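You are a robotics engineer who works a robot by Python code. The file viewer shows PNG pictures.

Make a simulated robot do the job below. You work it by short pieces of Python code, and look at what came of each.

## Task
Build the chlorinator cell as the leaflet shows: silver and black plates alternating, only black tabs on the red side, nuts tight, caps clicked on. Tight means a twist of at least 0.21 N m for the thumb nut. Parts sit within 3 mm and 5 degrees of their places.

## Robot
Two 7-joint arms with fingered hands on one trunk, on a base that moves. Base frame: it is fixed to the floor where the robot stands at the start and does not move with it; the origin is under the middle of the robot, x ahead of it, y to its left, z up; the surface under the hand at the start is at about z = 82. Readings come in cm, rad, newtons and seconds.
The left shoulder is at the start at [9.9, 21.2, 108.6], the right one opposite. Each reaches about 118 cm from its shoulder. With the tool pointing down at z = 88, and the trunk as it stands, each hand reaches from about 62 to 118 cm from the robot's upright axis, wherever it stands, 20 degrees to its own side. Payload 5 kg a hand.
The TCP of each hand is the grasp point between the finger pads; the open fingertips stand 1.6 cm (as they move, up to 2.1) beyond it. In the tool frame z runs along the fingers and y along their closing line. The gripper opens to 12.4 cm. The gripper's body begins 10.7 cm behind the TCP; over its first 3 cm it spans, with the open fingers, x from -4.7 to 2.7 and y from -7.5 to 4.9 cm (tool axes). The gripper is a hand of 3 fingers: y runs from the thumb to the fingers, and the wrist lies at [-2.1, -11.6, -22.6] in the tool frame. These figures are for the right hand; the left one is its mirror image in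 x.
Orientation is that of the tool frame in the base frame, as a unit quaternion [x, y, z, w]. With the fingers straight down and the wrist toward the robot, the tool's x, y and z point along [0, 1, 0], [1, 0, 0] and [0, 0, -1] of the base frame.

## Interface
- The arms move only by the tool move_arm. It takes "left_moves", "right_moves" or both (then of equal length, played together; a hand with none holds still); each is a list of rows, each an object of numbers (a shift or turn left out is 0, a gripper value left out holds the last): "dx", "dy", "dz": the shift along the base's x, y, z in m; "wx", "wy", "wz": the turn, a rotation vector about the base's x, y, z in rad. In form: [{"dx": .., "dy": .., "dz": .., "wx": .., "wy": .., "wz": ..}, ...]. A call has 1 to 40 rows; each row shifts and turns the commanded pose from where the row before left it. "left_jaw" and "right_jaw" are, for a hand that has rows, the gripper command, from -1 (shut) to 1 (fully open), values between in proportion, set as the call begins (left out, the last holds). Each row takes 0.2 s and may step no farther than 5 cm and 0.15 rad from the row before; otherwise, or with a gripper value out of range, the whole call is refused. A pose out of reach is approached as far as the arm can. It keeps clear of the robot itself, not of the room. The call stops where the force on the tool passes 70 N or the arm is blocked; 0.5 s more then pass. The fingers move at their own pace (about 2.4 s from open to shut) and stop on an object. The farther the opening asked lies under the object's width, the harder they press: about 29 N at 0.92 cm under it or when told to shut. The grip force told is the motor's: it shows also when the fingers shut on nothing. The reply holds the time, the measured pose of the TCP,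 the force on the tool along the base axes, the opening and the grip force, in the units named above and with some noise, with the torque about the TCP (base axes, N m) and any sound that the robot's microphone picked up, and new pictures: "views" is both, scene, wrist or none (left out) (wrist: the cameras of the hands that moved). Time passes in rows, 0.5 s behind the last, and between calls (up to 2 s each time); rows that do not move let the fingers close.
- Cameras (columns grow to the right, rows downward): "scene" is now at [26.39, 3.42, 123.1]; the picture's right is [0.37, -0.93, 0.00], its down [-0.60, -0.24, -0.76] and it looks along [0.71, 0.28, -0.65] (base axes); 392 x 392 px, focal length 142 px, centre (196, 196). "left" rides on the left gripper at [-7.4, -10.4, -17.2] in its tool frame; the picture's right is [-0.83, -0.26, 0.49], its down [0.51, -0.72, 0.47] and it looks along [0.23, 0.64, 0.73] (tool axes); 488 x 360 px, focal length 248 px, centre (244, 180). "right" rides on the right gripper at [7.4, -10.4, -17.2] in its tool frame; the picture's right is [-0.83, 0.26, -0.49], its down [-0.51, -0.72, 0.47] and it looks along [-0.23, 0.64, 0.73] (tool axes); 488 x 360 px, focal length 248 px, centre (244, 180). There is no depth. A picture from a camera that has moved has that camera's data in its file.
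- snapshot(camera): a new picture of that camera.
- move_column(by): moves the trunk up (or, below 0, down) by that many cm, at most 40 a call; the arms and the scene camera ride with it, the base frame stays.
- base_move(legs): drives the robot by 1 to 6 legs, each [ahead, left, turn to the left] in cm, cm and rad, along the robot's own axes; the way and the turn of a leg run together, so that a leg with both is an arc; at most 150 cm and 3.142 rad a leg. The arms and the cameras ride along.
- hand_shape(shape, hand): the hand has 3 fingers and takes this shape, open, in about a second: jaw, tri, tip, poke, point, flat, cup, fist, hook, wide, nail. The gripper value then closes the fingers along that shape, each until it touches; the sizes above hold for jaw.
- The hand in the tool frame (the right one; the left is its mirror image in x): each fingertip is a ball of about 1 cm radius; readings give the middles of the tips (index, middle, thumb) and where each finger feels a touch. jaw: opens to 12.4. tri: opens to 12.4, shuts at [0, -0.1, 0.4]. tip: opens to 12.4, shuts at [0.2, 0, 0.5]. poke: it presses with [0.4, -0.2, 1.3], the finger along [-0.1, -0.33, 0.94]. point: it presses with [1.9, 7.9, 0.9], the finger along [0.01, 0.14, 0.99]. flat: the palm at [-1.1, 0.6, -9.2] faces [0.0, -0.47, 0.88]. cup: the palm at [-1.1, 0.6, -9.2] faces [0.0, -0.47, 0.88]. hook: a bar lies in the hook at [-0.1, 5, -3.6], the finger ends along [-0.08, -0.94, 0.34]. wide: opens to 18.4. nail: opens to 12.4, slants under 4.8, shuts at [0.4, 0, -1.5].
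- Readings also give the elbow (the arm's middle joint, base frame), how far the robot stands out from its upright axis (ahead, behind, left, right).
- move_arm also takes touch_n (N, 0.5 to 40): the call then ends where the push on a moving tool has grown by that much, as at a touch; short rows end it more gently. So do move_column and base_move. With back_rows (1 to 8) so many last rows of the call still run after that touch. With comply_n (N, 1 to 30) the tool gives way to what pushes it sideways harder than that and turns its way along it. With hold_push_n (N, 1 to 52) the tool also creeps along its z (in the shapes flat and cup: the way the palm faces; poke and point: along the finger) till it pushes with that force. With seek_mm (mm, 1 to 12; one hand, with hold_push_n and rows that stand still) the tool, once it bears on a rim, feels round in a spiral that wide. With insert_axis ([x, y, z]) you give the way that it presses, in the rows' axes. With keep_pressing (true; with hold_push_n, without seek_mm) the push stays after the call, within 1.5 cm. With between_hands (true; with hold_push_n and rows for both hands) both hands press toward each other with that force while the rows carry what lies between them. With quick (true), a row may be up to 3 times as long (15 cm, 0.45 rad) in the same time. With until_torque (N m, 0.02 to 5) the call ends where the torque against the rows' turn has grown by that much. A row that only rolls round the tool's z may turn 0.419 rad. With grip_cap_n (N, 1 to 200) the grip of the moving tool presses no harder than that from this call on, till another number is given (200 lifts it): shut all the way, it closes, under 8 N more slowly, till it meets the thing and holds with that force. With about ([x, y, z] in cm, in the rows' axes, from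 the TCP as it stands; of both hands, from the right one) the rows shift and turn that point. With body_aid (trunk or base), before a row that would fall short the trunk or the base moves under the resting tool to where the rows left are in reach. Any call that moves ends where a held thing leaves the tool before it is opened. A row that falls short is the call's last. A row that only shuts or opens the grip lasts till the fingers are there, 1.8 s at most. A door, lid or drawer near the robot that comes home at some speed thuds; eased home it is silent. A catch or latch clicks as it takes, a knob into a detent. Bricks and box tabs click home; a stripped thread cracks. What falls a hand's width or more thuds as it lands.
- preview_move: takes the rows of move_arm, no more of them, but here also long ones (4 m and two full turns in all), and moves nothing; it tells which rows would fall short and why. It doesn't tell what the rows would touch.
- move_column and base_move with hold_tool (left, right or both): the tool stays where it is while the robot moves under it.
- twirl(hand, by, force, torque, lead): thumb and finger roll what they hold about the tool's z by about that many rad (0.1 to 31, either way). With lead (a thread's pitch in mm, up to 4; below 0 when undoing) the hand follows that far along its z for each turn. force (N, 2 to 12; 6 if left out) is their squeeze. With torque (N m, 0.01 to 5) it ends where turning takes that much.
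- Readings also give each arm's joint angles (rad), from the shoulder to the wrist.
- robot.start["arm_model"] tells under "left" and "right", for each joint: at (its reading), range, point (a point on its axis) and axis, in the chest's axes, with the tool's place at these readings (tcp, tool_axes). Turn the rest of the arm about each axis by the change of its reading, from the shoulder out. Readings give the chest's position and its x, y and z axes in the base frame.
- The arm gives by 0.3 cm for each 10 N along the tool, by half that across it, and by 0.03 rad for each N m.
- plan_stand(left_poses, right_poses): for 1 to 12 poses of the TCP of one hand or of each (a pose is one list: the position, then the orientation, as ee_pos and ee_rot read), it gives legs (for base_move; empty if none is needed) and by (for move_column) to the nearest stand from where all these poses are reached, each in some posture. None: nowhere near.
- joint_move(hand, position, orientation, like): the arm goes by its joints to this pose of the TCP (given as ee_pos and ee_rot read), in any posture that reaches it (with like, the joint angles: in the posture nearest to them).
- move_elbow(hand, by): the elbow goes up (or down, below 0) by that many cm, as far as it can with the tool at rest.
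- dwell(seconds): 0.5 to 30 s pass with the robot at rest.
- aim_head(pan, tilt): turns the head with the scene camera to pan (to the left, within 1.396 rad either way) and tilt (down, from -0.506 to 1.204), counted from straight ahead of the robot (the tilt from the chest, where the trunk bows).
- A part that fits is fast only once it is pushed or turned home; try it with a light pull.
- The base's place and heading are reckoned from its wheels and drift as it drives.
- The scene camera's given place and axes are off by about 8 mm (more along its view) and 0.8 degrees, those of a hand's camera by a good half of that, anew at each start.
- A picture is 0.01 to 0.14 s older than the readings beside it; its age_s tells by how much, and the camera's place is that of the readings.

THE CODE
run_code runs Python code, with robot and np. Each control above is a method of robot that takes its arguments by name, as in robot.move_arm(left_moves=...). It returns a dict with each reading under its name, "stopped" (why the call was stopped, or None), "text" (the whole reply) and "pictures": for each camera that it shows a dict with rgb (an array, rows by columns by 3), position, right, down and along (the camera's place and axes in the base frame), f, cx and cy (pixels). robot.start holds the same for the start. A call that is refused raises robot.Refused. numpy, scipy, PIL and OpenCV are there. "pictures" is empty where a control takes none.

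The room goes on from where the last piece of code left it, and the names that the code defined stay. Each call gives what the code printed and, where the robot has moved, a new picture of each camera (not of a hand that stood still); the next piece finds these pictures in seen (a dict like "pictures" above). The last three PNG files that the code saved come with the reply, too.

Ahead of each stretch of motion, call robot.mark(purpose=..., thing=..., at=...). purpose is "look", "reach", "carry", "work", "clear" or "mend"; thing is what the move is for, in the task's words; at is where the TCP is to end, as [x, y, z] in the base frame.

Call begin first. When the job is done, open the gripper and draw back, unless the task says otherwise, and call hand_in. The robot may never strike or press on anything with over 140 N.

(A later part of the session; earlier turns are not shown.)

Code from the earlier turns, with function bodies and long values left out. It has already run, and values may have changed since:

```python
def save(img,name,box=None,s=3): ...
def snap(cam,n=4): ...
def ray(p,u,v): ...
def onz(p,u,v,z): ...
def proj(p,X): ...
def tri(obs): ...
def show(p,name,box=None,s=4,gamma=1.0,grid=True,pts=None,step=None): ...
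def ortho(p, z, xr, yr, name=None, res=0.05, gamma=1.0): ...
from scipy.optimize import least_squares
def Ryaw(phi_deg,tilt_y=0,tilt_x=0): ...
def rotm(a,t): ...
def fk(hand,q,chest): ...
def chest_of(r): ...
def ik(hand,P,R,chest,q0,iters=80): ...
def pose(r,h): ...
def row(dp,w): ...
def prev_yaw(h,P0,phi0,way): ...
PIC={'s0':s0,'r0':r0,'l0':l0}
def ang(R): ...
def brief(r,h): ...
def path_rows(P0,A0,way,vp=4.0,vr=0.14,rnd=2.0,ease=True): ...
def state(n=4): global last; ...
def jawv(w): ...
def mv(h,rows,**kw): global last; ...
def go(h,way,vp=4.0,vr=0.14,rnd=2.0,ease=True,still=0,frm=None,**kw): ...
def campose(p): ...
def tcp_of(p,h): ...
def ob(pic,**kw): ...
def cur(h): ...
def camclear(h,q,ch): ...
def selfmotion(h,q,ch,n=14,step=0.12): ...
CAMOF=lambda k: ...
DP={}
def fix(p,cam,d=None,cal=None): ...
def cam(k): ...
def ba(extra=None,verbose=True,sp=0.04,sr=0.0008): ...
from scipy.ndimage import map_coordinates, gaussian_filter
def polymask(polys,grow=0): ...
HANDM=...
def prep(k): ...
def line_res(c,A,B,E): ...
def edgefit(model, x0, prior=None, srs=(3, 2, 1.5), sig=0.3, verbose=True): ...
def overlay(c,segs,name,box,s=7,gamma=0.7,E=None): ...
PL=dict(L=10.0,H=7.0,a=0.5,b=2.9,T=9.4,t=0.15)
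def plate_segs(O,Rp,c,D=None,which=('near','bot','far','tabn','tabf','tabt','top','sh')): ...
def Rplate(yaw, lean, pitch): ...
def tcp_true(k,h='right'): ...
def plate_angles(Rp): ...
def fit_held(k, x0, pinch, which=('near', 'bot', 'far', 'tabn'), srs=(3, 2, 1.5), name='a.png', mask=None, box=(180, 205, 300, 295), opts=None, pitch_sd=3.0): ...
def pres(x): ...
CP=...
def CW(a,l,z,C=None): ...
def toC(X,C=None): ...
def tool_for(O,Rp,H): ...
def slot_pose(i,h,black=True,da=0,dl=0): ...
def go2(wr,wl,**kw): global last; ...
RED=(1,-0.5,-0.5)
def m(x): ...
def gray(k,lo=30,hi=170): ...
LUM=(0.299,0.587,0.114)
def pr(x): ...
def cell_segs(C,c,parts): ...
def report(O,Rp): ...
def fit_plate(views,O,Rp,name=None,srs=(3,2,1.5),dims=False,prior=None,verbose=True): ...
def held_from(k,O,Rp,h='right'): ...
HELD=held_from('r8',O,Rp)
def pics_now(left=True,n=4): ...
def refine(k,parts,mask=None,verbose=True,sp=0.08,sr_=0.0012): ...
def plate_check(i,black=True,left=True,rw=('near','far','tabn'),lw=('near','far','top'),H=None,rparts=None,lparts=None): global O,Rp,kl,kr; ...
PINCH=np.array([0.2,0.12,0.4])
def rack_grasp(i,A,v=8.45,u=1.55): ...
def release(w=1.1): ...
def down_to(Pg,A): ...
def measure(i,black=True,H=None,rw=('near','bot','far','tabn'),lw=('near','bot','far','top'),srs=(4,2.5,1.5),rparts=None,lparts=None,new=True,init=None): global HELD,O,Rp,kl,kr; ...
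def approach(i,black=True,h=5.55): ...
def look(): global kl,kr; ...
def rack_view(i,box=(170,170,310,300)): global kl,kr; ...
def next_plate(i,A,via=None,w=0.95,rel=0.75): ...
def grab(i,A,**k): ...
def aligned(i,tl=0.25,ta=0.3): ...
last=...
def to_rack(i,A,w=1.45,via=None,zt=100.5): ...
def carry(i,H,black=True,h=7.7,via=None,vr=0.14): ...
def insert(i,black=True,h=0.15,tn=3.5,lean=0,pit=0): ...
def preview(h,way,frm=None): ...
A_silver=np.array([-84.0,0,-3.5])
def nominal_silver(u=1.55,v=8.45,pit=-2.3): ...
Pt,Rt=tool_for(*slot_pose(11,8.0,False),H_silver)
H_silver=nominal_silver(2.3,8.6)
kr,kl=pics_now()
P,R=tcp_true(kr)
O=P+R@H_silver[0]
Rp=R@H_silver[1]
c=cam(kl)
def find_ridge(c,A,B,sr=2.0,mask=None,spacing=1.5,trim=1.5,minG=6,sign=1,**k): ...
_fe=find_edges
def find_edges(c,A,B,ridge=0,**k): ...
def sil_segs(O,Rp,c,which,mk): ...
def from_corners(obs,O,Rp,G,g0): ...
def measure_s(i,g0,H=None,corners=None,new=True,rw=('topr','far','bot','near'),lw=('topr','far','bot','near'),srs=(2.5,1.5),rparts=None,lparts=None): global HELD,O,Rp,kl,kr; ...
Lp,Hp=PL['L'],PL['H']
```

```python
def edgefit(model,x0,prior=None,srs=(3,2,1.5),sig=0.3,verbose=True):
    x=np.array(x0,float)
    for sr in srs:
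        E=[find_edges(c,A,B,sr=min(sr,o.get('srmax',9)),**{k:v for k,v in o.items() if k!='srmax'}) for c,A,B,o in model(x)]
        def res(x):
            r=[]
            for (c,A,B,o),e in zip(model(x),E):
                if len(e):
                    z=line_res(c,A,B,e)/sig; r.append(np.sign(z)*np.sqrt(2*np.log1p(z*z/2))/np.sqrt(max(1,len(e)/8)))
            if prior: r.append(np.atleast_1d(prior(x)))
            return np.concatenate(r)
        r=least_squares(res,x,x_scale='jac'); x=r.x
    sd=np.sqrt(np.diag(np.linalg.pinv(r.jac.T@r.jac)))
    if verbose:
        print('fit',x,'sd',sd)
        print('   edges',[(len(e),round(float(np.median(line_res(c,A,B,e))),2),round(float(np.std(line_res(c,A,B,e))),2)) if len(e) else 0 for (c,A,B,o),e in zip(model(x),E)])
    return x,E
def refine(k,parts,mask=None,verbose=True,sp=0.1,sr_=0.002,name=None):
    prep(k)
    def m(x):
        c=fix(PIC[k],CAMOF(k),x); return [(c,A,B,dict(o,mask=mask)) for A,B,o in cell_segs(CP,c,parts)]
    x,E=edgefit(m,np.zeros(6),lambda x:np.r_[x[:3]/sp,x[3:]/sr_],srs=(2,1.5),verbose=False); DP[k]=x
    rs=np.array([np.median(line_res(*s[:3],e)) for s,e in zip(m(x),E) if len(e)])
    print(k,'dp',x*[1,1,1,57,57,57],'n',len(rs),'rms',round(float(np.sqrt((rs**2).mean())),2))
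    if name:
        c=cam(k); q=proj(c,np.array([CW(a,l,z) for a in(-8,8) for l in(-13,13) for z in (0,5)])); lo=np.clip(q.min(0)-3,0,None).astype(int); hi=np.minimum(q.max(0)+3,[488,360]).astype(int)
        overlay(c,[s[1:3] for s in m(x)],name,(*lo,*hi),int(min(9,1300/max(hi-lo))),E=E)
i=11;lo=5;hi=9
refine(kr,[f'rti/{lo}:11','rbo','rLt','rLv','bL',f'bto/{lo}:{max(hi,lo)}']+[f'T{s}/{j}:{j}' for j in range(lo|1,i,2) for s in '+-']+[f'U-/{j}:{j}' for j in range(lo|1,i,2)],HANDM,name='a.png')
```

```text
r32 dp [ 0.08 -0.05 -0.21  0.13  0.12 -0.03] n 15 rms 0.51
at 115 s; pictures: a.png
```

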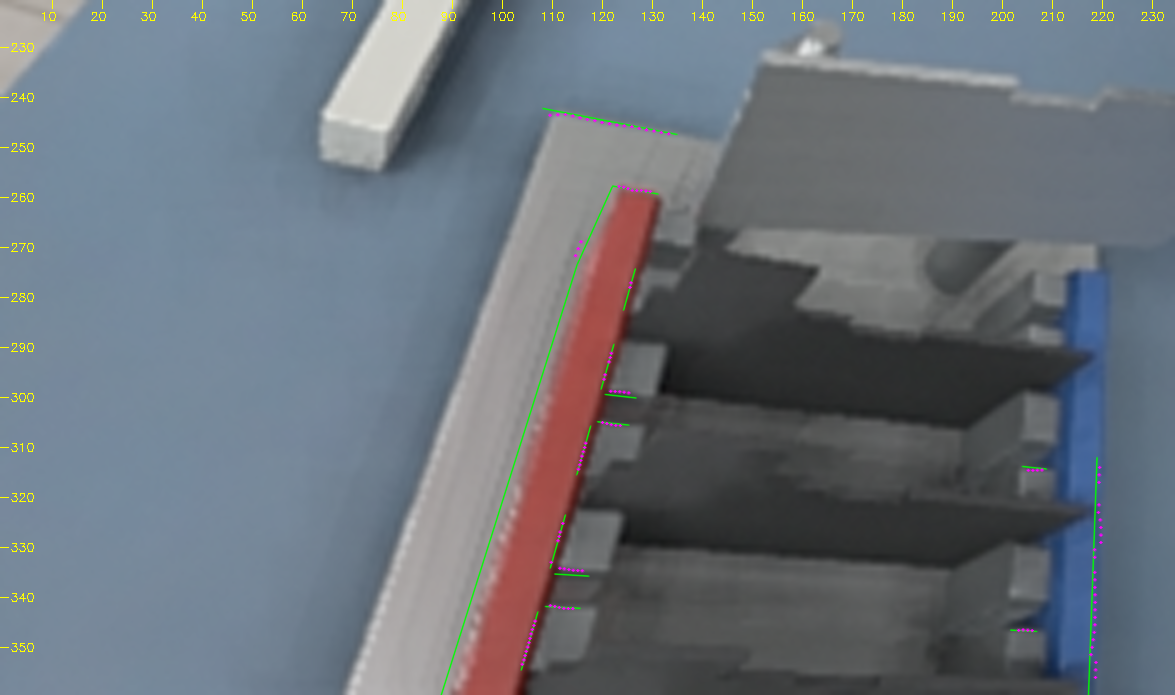

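```python
_cs2=cell_segs
def cell_segs(C,c,parts):
    out=[]; W=lambda a,l,z:CW(a,l,z,C); wi,wo,wh,wl,bw,bl=[C[k] for k in('wi','wo','wh','wl','bw','bl')]
    for p in parts:
        if p=='rtoC': out.append((W(-wo,-wl,wh),W(-wo,wl,wh),dict(ch=RED)))
        elif p=='bN': out.append((W(-bw,-bl,-0.1),W(-bw,bl,-0.1),dict(ch=LUM)))
        elif p=='bLt': out.append((W(wi+0.3,wl,wh),W(wo,wl,wh),dict(ch=LUM,trim=0.8,spacing=0.8,minG=3)))
        elif p=='bRt': out.append((W(wi+0.3,-wl,wh),W(wo,-wl,wh),dict(ch=LUM,trim=0.8,spacing=0.8,minG=3)))
        elif p=='bRall': out.append((W(-bw,-bl,0),W(bw,-bl,0),dict(ch=LUM)))
        else: out+=_cs2(C,c,[p])
    return out
def rparts_s(i):
    js=list(range(1,i,2))[-3:]
    return ['rti','rtoC','rLt','bL','bN']+(['bLt'] if i==11 else [])+[f'bto/{max(0,i-7)}:{i-1 if i<11 else 11}']+[f'bti/{j}:{j+1}' for j in js]+[f'T{s}/{j}:{j}' for j in js for s in '+-']+[f'U-/{j}:{j}' for j in js]
measure_s(11,[2.3,8.6,0],H=H_silver,new=False,rparts=rparts_s(11),corners=[('r',(Lp,Hp),(152,232)),('r',(Lp,0),(139,265.5)),('r',(0,0),(231,270.5)),('l',(Lp,Hp),(342,66.5)),('l',(Lp,0),(350,110)),('l',(0,Hp),(265.5,72.5))])
refine(kr,rparts_s(11),HANDM,name='c.png')
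```

```text
r32 dp [ 0.19 -0.   -0.29  0.07  0.35  0.06] n 19 rms 0.43
l23 dp [-0.    0.1   0.01 -0.01 -0.05 -0.03] n 26 rms 0.43
tab-side corner [4.96 7.99 9.64] other corner [-4.94  7.98  9.67] tab top [ 3.38  7.99 19.13] yaw-psi 0.04 lean 0.02 pitch 0.14
corner fit [-0.6  0.1 -2.   0.3  0.4 -0.8 -2.   1.  -1.4 -0.8  0.2  0.  -1.  -0.9  1.7]
tab-side corner [ 5.14  7.95 10.03] other corner [-4.69  6.88  9.52] tab top [ 3.06  7.82 19.42] yaw-psi 6.15 lean 0.58 pitch -2.96
fit [  64.87   51.96   93.16 -151.24   -0.01   -2.66] sd [0.01 0.02 0.03 0.13 0.13 0.22]
   edges [(29, 0.1, 0.14), (23, 0.26, 0.32), (59, -0.18, 0.22), (5, -0.14, 0.09), (20, -0.11, 0.12), 0, (33, 0.34, 0.19), (8, 0.21, 0.17)]
tab-side corner [5.18 8.03 9.98] other corner [-4.65  6.99  9.52] tab top [ 3.16  7.82 19.37] yaw-psi 6.07 lean -0.01 pitch -2.66
grip at [2.11 8.38 0.25]
r32 dp [ 0.19 -0.   -0.29  0.07  0.35  0.06] n 19 rms 0.43
at 115 s; pictures: a.png, b.png, c.png
```

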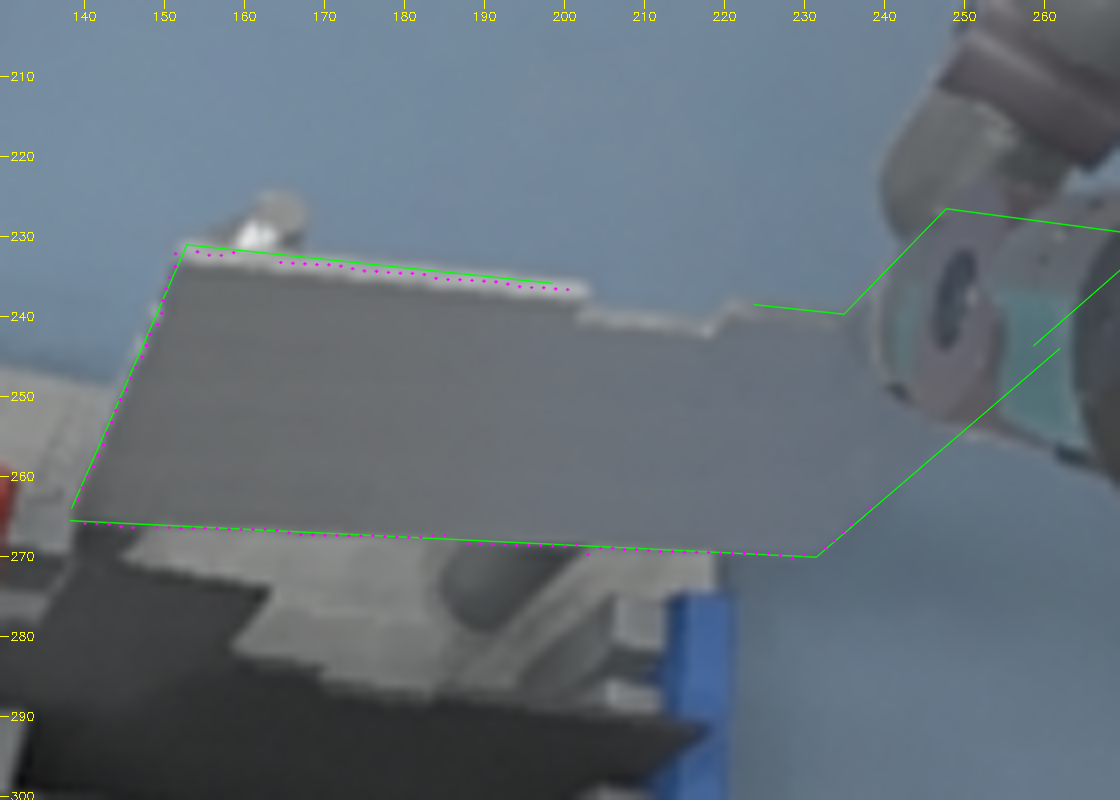

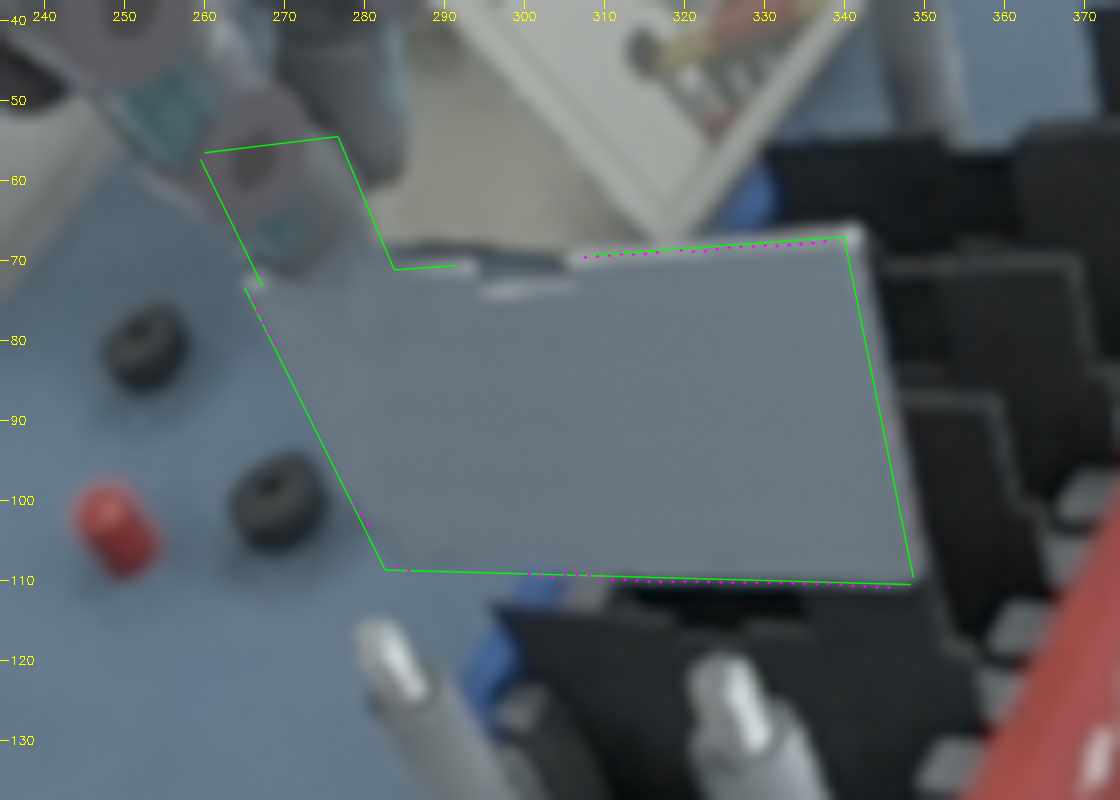

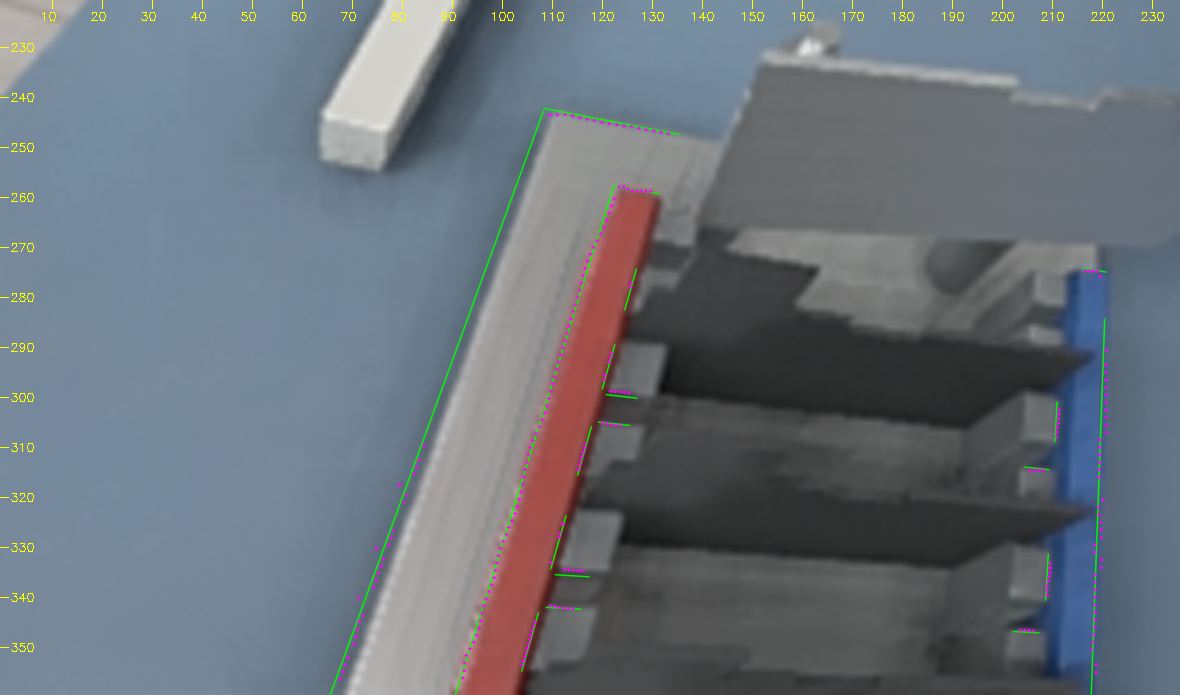

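```python
PL.update(L=10.0,H=7.0); Lp,Hp=10.0,7.0
def rparts_s(i):
    js=list(range(1,i,2))[-3:]
    return ['rti','rtoC','rLt']+(['bLt'] if i==11 else [])+[f'bto/{max(0,i-7)}:{i-1 if i<11 else 11}']+[f'bti/{j}:{j+1}' for j in js]+[f'T{s}/{j}:{j}' for j in js for s in '+-']+[f'U-/{j}:{j}' for j in js]
measure_s(11,[2.3,8.6,0],new=False,rparts=rparts_s(11),srs=(3.5,2,1.5))
def approach2(i,black=False,h=5.6):
    P,R=tcp_true(kr); h0=min(toC(O)[2],toC(O+Rp@[Lp,0,0])[2])
    P1,R1=tool_for(*slot_pose(i,h0-1.2,black),HELD); Pt,Rt=tool_for(*slot_pose(i,h,black),HELD); print('step',Pt-P,ang(Rt)-ang(R))
    return go('right',[(P1,ang(Rt)),(Pt,ang(Rt))],frm=(P,R),vp=1.0,vr=0.04,still=2,rnd=0.6)
approach2(11); measure_s(11,[2.3,8.6,0],rparts=rparts_s(11),srs=(3,2,1.5))
```

```text
r32 dp [ 0.1   0.05 -0.35 -0.01  0.15  0.09] n 17 rms 0.41
l23 dp [-0.    0.1   0.01 -0.01 -0.05 -0.03] n 26 rms 0.43
tab-side corner [5.18 8.06 9.92] other corner [-4.75  7.    9.43] tab top [ 3.13  7.87 19.31] yaw-psi 6.1 lean 0.15 pitch -2.8
fit [  64.8    51.94   93.1  -151.04    0.13   -2.46] sd [0.01 0.01 0.03 0.12 0.13 0.22]
   edges [(30, 0.09, 0.12), (6, 0.36, 0.16), (58, 0.01, 0.26), (5, 0.05, 0.09), (22, -0.02, 0.18), (28, 0.75, 0.08), (35, 0.24, 0.24), (8, 0.05, 0.16)]
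tab-side corner [5.11 8.04 9.92] other corner [-4.82  6.95  9.49] tab top [ 3.11  7.84 19.32] yaw-psi 6.27 lean 0.13 pitch -2.46
grip at [2.08 8.36 0.28]
step [ 0.16  0.27 -4.23] [-6.31  2.35  0.75]
t=116.9 right P=[62.93 50.98 98.1 ] ang=[91.86  4.14 -6.96] F=[ 0.  -0.5 -0.3] T=[ 0.   -0.01 -0.01] open=0.01 grip=29.5 stop=None
   > right joints allow a turn about the tool's z of: [1.396, -0.524]
r33 dp [ 0.02  0.03 -0.28 -0.04  0.22  0.03] n 17 rms 0.39
l24 dp [ 0.02  0.11  0.01 -0.02 -0.03 -0.01] n 29 rms 0.41
tab-side corner [5.14 7.87 5.67] other corner [-4.86  7.87  5.64] tab top [ 3.51  7.9  15.15] yaw-psi -0.01 lean 0.18 pitch -0.19
fit [  64.85   51.78   88.77 -157.75    0.02    0.28] sd [0.02 0.01 0.04 0.12 0.15 0.26]
   edges [(33, 0.08, 0.21), (12, 0.23, 0.59), (56, 0.19, 0.62), (12, 0.0, 0.17), (19, 0.0, 0.14), (23, 1.04, 0.14), (28, 0.16, 0.28), (16, 0.2, 0.3)]
tab-side corner [5.1  7.87 5.59] other corner [-4.9   7.95  5.64] tab top [ 3.55  7.89 15.08] yaw-psi -0.44 lean 0.02 pitch 0.28
grip at [2.11 8.43 0.28]
at 117 s; pictures: scene, right, a.png, b.png
```

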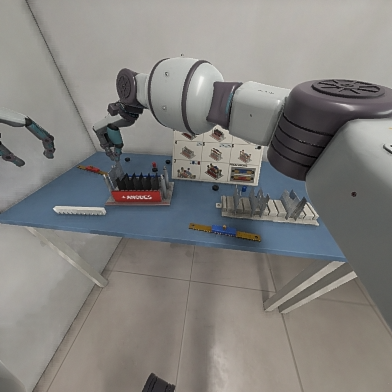

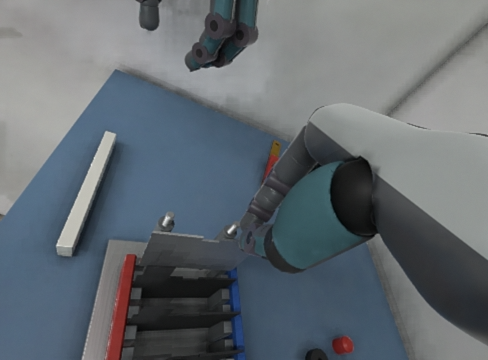

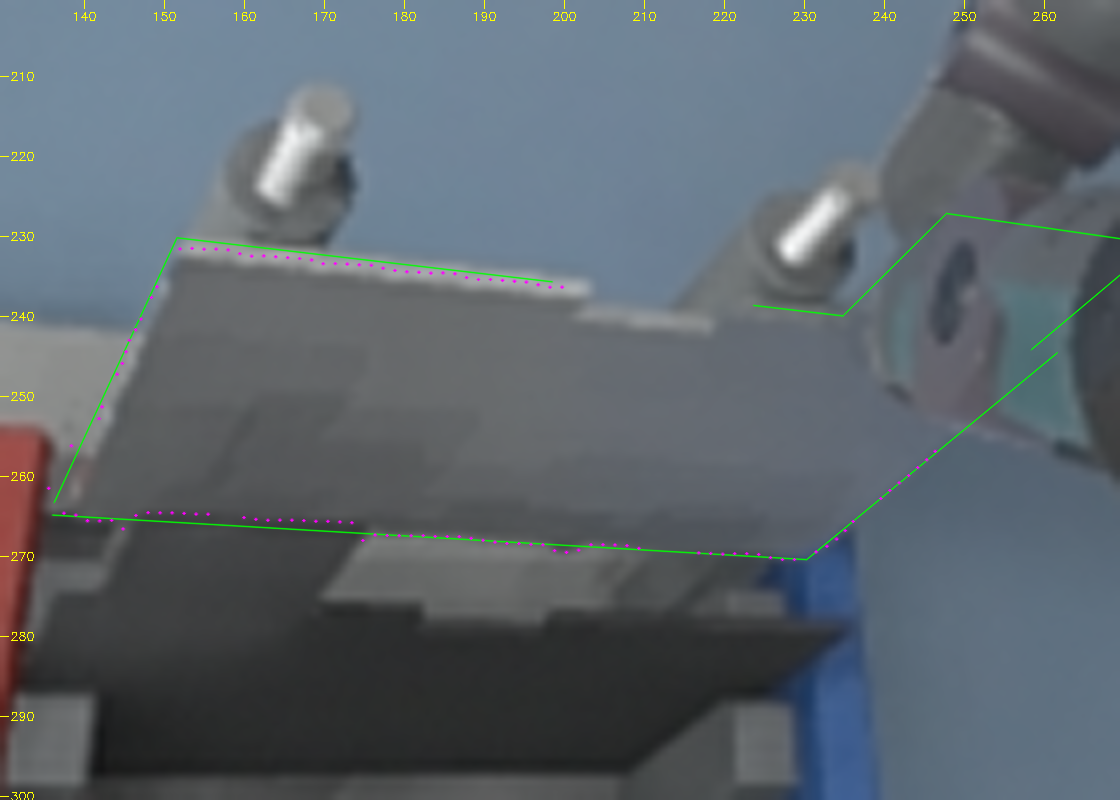

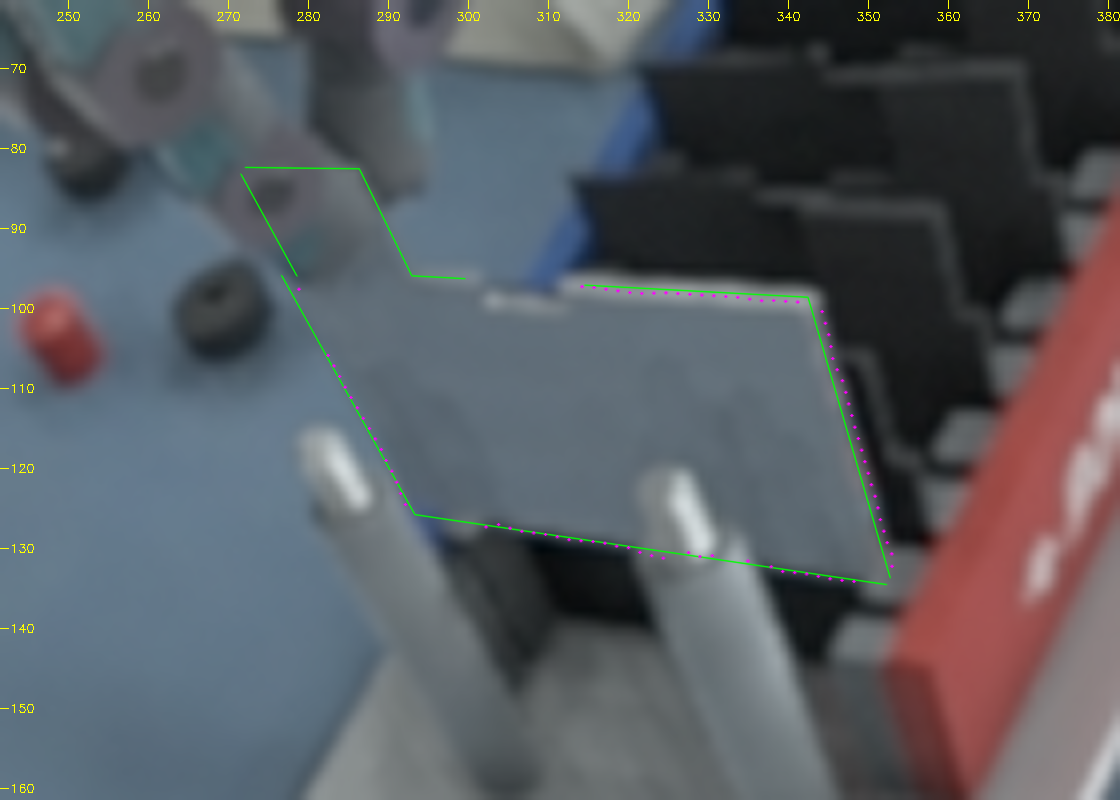

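```python
c=cam(kr); segs=[s[:2] for s in cell_segs(CP,c,['rti','rtoC','rLt','bLt','bto/4:11','bti','T+','T-','U+','U-'])]+[(a,b,(255,255,0)) for a,b in plate_segs(O,Rp,c)]
overlay(c,segs,'a.png',(110,225,250,360),10)
show(gray(kr,20,150),'b.png',(110,225,250,360),10)
print(toC(c['position']))
# straightness of a long table edge as a check for lens distortion
for k,A,B in (('r3',(20,305),(255,7)),('r2',(42,5),(11,355)),('r7',(195,48),(27,352))):
    cc=prep(k); E=find_edges(cc,onz(cc,*A,82.4),onz(cc,*B,82.4),sr=4,spacing=4,ch=(-0.6,0,0.7)); d=E[-1]-E[0]; d/=np.linalg.norm(d); s=(E-E.mean(0))@d; e=(E-E.mean(0))@[-d[1],d[0]]
    pf=np.polyfit(s,e,2); print(k,len(E),'sagitta px',pf[0]*(np.ptp(s)/2)**2,'rms',np.std(e-np.polyval(pf,s)))
```

```text
[-7.51 -1.57 31.05]
r3 95 sagitta px 0.5009370769466149 rms 0.1115982837445997
r2 88 sagitta px -0.20377391025919098 rms 0.13476076275550797
r7 87 sagitta px -0.2381959892290182 rms 0.17995125937890455
at 117 s; pictures: a.png, b.png
```

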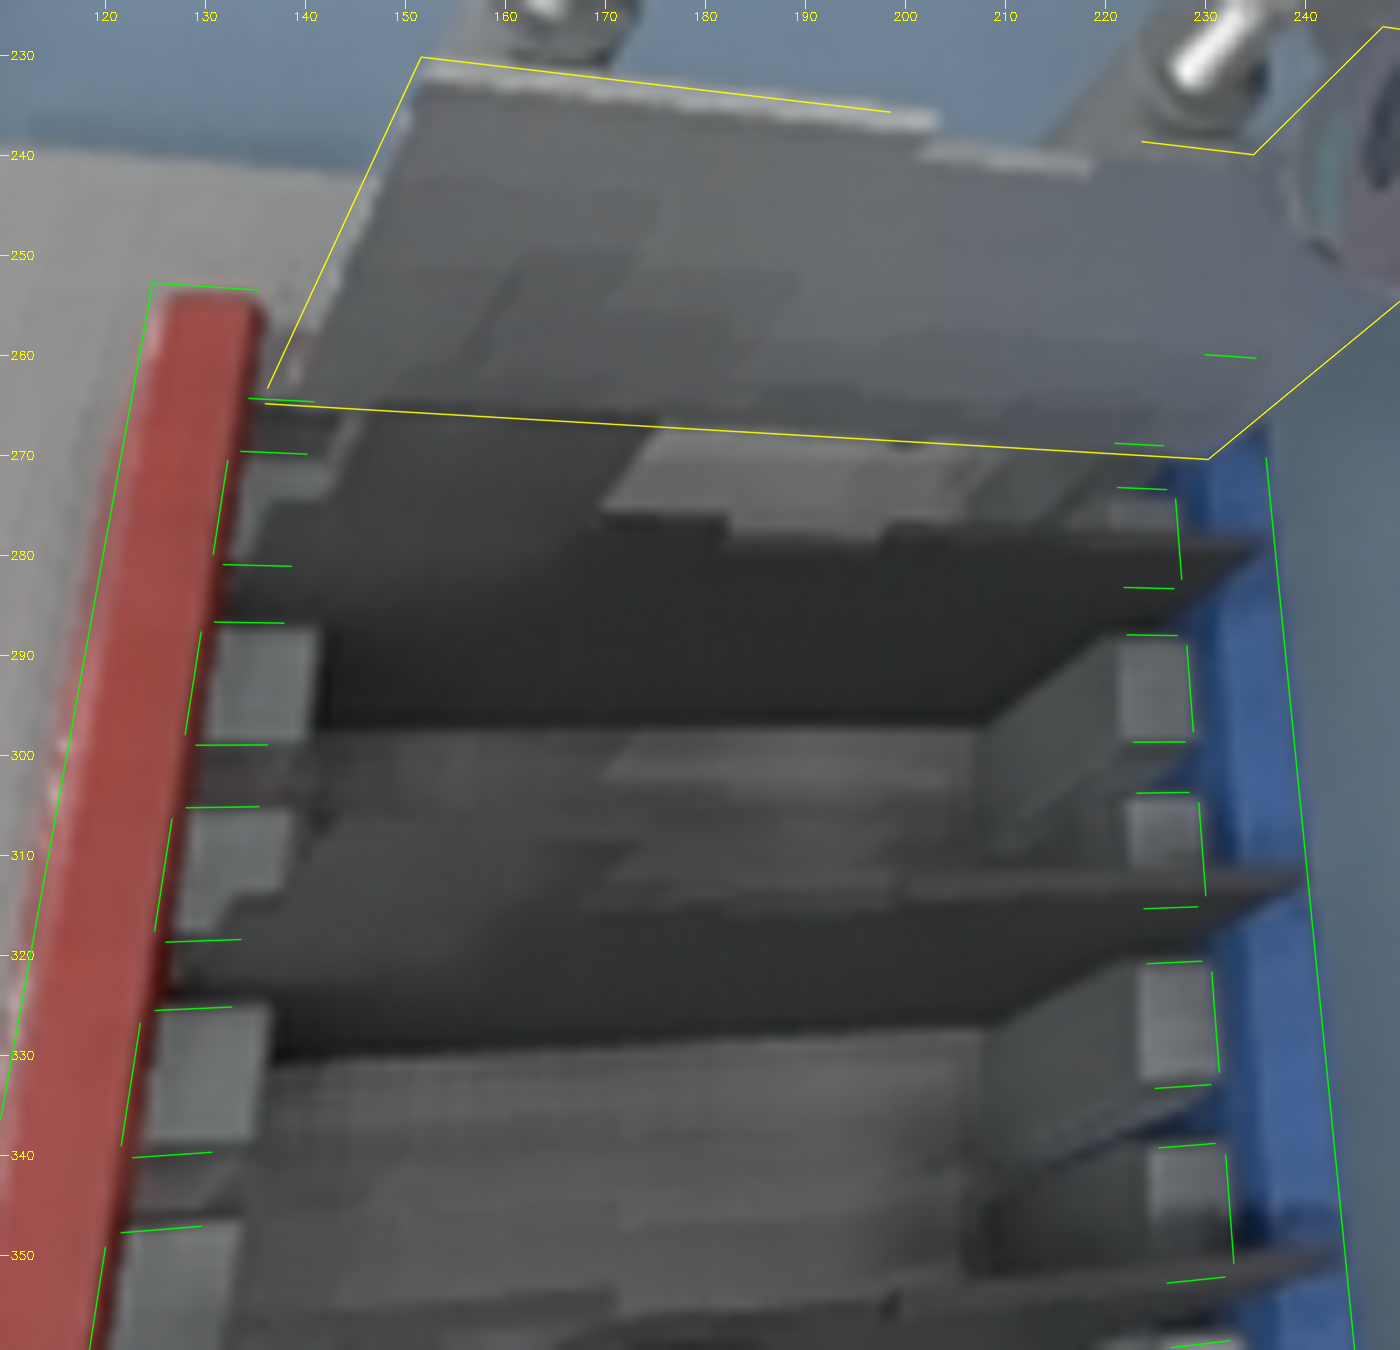

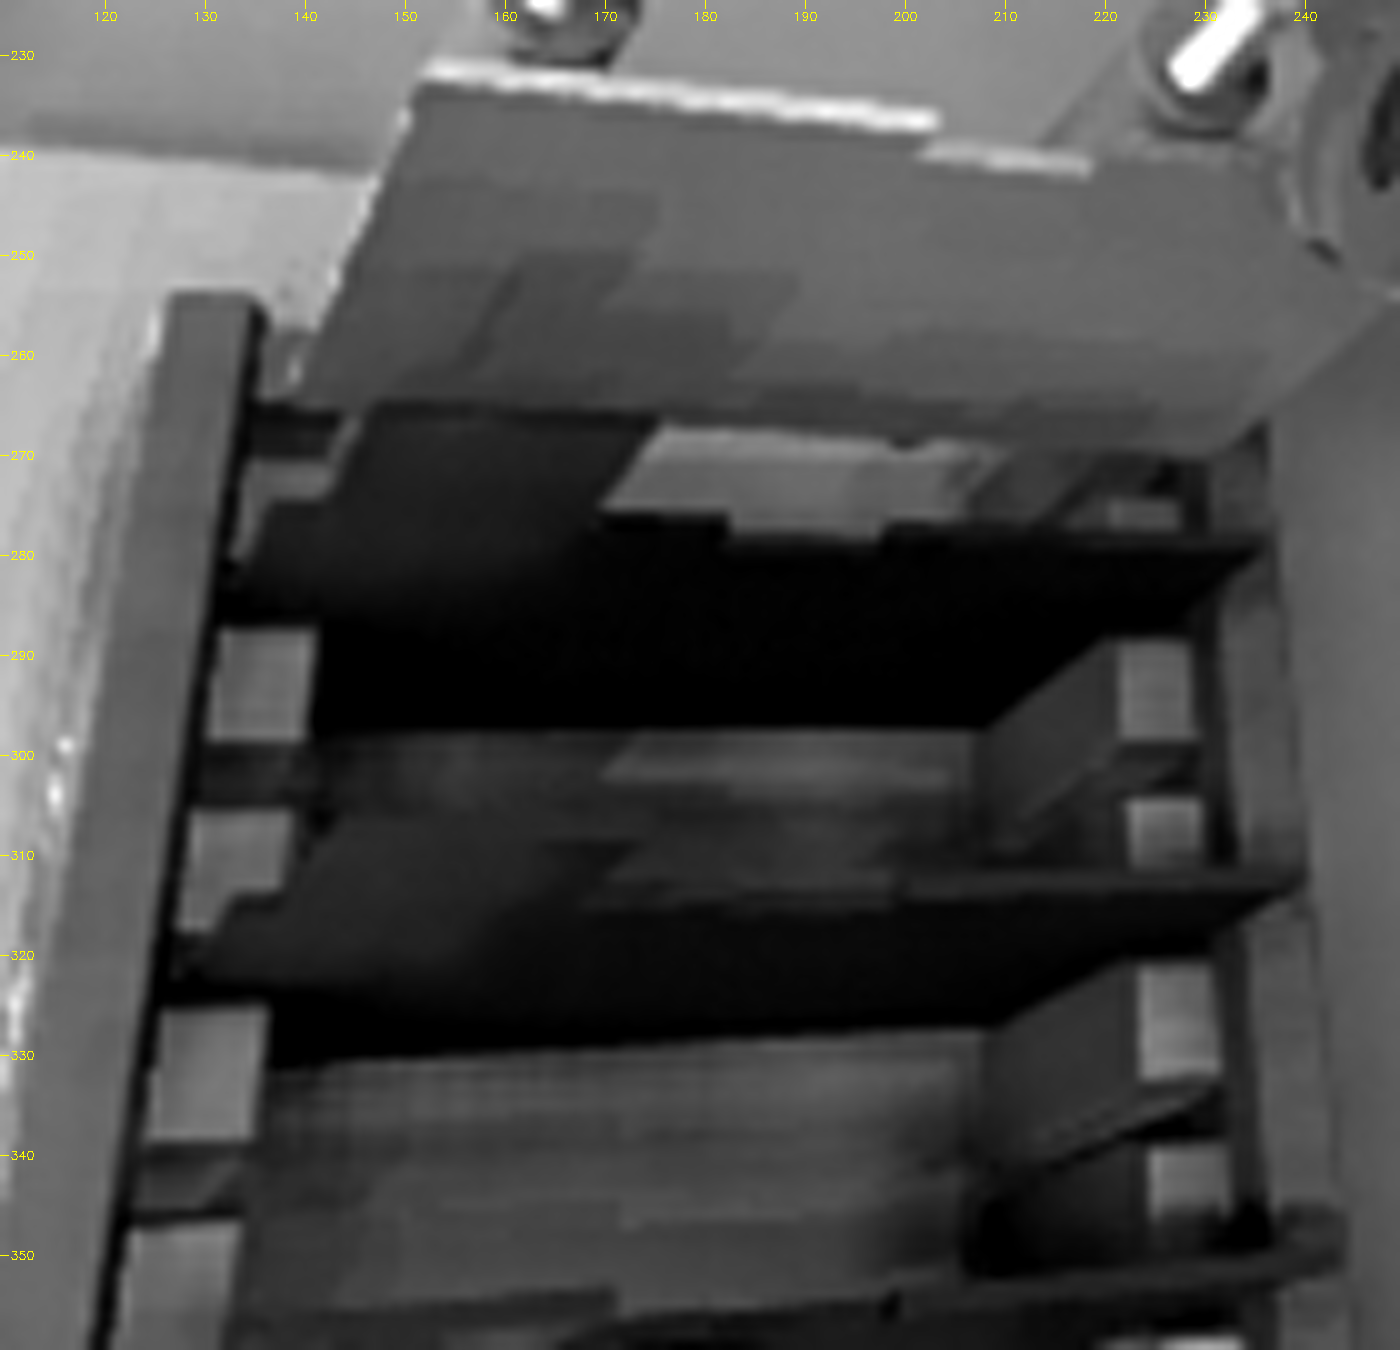

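```python
_cs3=cell_segs
POL={'rti':1,'bti':-1,'T+':-1,'T-':1,'U+':1,'U-':-1}
def cell_segs(C,c,parts):
    out=[]
    for p in parts:
        b=p.split('/')[0]
        for A,B,o in _cs3(C,c,[p]):
            if b in POL: o=dict(o,pol=POL[b],srmax=2.2)
            if b=='rtoC': o=dict(ch=LUM,pol=-1)
            out.append((A,B,o))
    return out
CP.update(mouth=0.58,mouthU=0.55)
measure_s(11,[2.3,8.6,0],new=False,rparts=rparts_s(11),srs=(2,1.5),rw=('topr','far/0.15:1','bot/0.1:0.6','near'))
refine(kr,rparts_s(11),HANDM,name='c.png')
```

```text
r33 dp [-0.08 -0.06 -0.06 -0.05  0.2   0.09] n 12 rms 0.3
l24 dp [ 0.07  0.11  0.03 -0.05  0.04  0.03] n 26 rms 0.33
tab-side corner [4.97 7.83 5.81] other corner [-5.03  7.89  5.86] tab top [ 3.42  7.84 15.3 ] yaw-psi -0.38 lean 0.04 pitch 0.26
fit [  64.84   51.8    88.84 -157.48    0.38    0.13] sd [0.02 0.01 0.04 0.14 0.16 0.26]
   edges [(32, 0.11, 0.14), (19, 0.79, 0.32), (24, 0.07, 0.32), (12, -0.01, 0.12), (19, -0.05, 0.13), (23, 0.78, 0.08), (28, 0.35, 0.29), (15, 0.28, 0.22)]
tab-side corner [5.1  7.9  5.66] other corner [-4.9   7.93  5.68] tab top [ 3.52  7.97 15.14] yaw-psi -0.18 lean 0.38 pitch 0.13
grip at [2.22 8.59 0.17]
r33 dp [-0.08 -0.06 -0.06 -0.05  0.2   0.09] n 12 rms 0.3
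at 117 s; pictures: a.png, b.png, c.png
```

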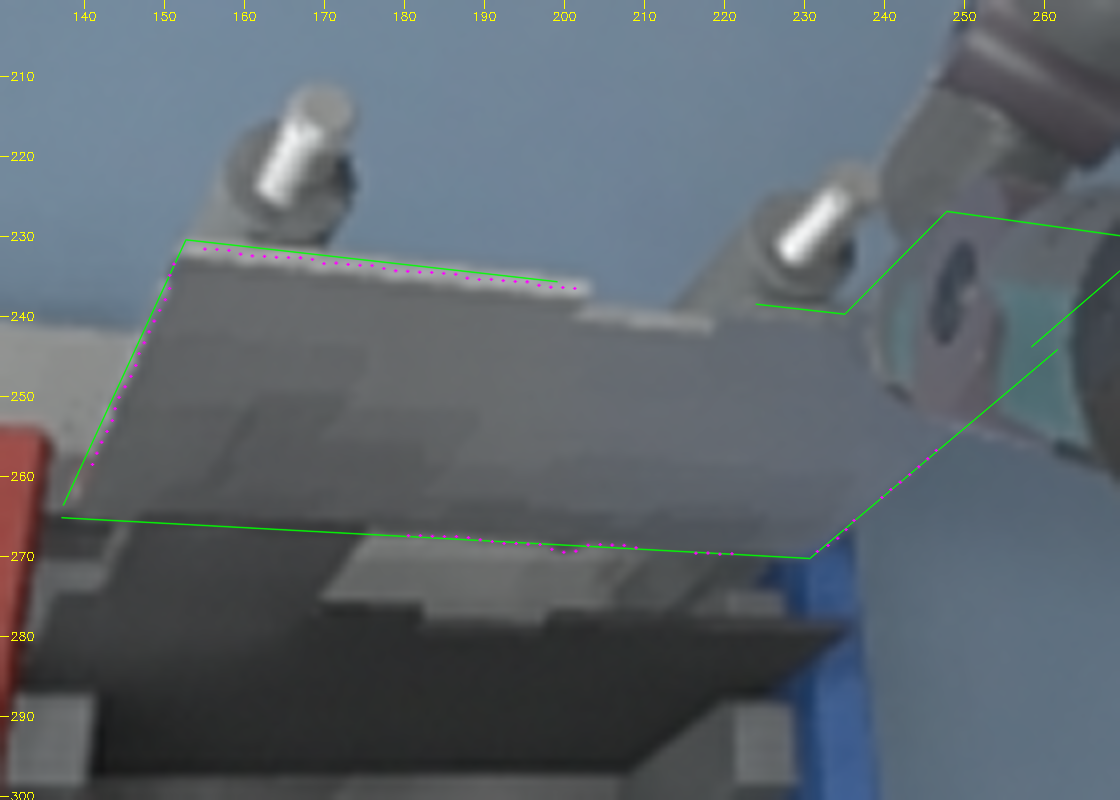

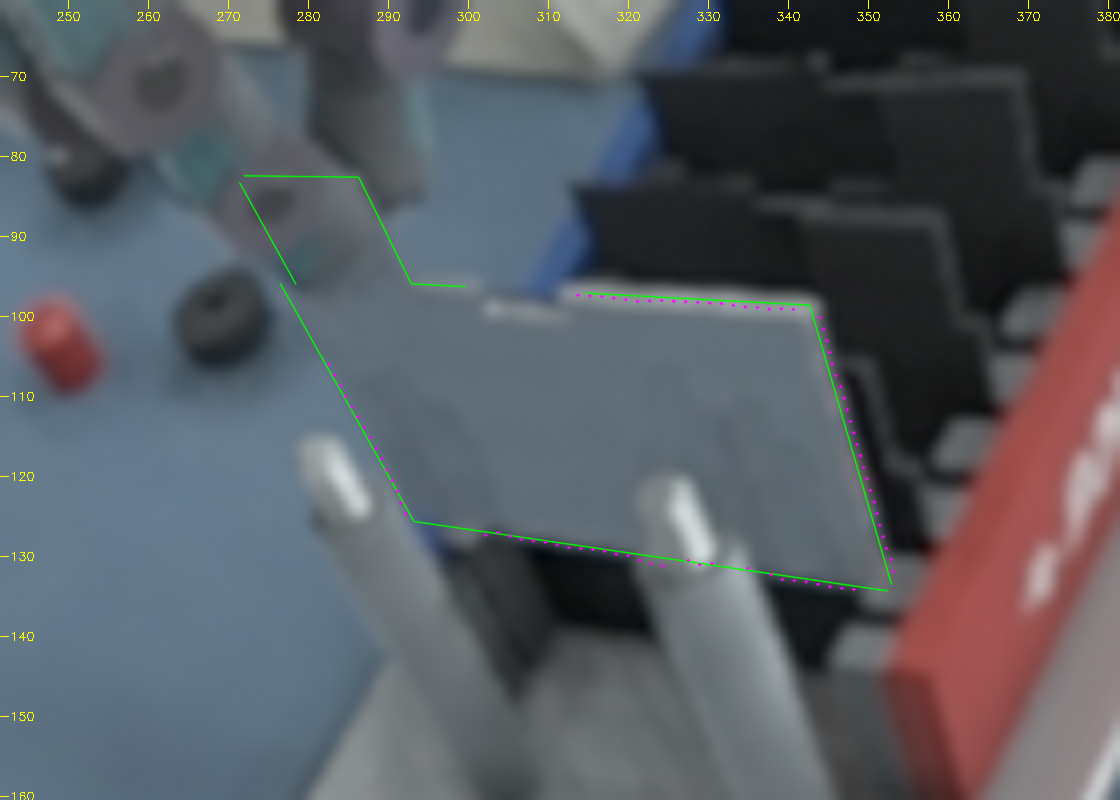

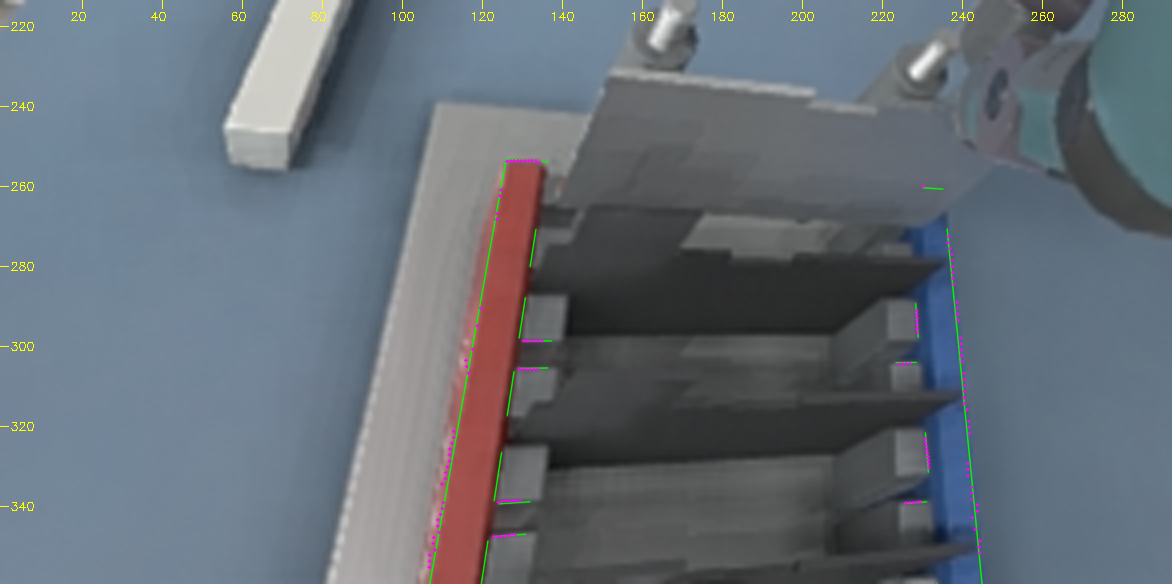

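```python
c=prep(kr)
for A,B,o in cell_segs(CP,c,['rti'])[6:9]:
    print(proj(c,A),proj(c,B),o,len(_fe(c,A,B,sr=1.5,ch=LUM,pol=1,trim=1.2,spacing=0.9,minG=3)),len(_fe(c,A,B,sr=1.5,ch=LUM,pol=-1,trim=1.2,spacing=0.9,minG=3)))
print((PIC[kr]['rgb']@LUM)[293,124:138])
```

```text
[122.9 338.6] [124.78 326.41] {'ch': (0.299, 0.587, 0.114), 'trim': 1.2, 'spacing': 0.9, 'minG': 3, 'srmax': 2.2, 'pol': 1} 12 12
[126.17 317.36] [127.89 306.22] {'ch': (0.299, 0.587, 0.114), 'trim': 1.2, 'spacing': 0.9, 'minG': 3, 'srmax': 2.2, 'pol': 1} 10 10
[129.16 297.93] [130.74 287.71] {'ch': (0.299, 0.587, 0.114), 'trim': 1.2, 'spacing': 0.9, 'minG': 3, 'srmax': 2.2, 'pol': 1} 9 9
[67.65 66.45 66.2  67.18 64.5  37.06 33.23 65.3  64.83 65.51 69.08 72.23 74.41 73.38]
at 117 s; pictures: none, as the robot has not moved
```

```python
def refine(k,parts,mask=None,verbose=True,sp=0.1,sr_=0.002,name=None):
    prep(k)
    def m(x):
        c=fix(PIC[k],CAMOF(k),x); return [(c,A,B,dict(o,mask=mask,**({'srmax':3} if 'pol' in o else {}))) for A,B,o in cell_segs(CP,c,parts)]
    x,E=edgefit(m,np.zeros(6),lambda x:np.r_[x[:3]/sp,x[3:]/sr_],srs=(2.8,2,1.5),verbose=False); DP[k]=x
    rs=np.array([np.median(line_res(*s[:3],e)) for s,e in zip(m(x),E) if len(e)])
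    print(k,'dp',x*[1,1,1,57,57,57],'n',len(rs),'rms',round(float(np.sqrt((rs**2).mean())),2))
    if name:
        c=cam(k); q=proj(c,np.array([CW(a,l,z) for a in(-8,8) for l in(-13,13) for z in (0,5)])); lo=np.clip(q.min(0)-3,0,None).astype(int); hi=np.minimum(q.max(0)+3,[488,360]).astype(int)
        overlay(c,[s[1:3] for s in m(x)],name,(*lo,*hi),int(min(9,1300/max(hi-lo))),E=E)
measure_s(11,[2.3,8.6,0],new=False,rparts=rparts_s(11),srs=(2,1.5),rw=('topr','far/0.15:1','bot/0.1:0.6','near'))
if aligned(11):
    insert(11,black=False,h=2.2,tn=3); look(); show(PIC[kr],'a.png',(130,180,290,320),8,0.7); show(PIC[kl],'b.png',(250,50,390,170),8,0.7)
```

```text
r33 dp [-0.18 -0.11  0.05 -0.05  0.09  0.11] n 16 rms 0.18
l24 dp [ 0.07  0.11  0.03 -0.05  0.04  0.03] n 26 rms 0.33
tab-side corner [5.02 7.88 5.78] other corner [-4.98  7.91  5.79] tab top [ 3.43  7.95 15.26] yaw-psi -0.16 lean 0.41 pitch 0.03
fit [  64.82   51.81   88.9  -157.41    0.55   -0.1 ] sd [0.02 0.01 0.04 0.14 0.16 0.26]
   edges [(32, 0.12, 0.13), (20, 0.38, 0.31), (24, 0.05, 0.32), (12, -0.0, 0.09), (19, -0.04, 0.12), (23, 0.65, 0.1), (30, 0.46, 0.32), (15, 0.24, 0.21)]
tab-side corner [5.08 7.91 5.72] other corner [-4.92  7.93  5.7 ] tab top [ 3.46  8.01 15.2 ] yaw-psi -0.11 lean 0.55 pitch -0.1
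grip at [2.25 8.65 0.12]
aligned True
step [-0.06 -0.03 -3.52]
t=119.4 right P=[62.85 51.03 94.51] ang=[91.98  4.13 -6.96] F=[1.8 0.5 0.5] T=[ 0.02 -0.02  0.01] open=0.01 grip=28.8 stop=None
   > right joints allow a turn about the tool's z of: [1.396, -0.524]
went down 3.3320119021095422 of 3.5163995584140935
at 119 s; pictures: scene, right, a.png, b.png
```

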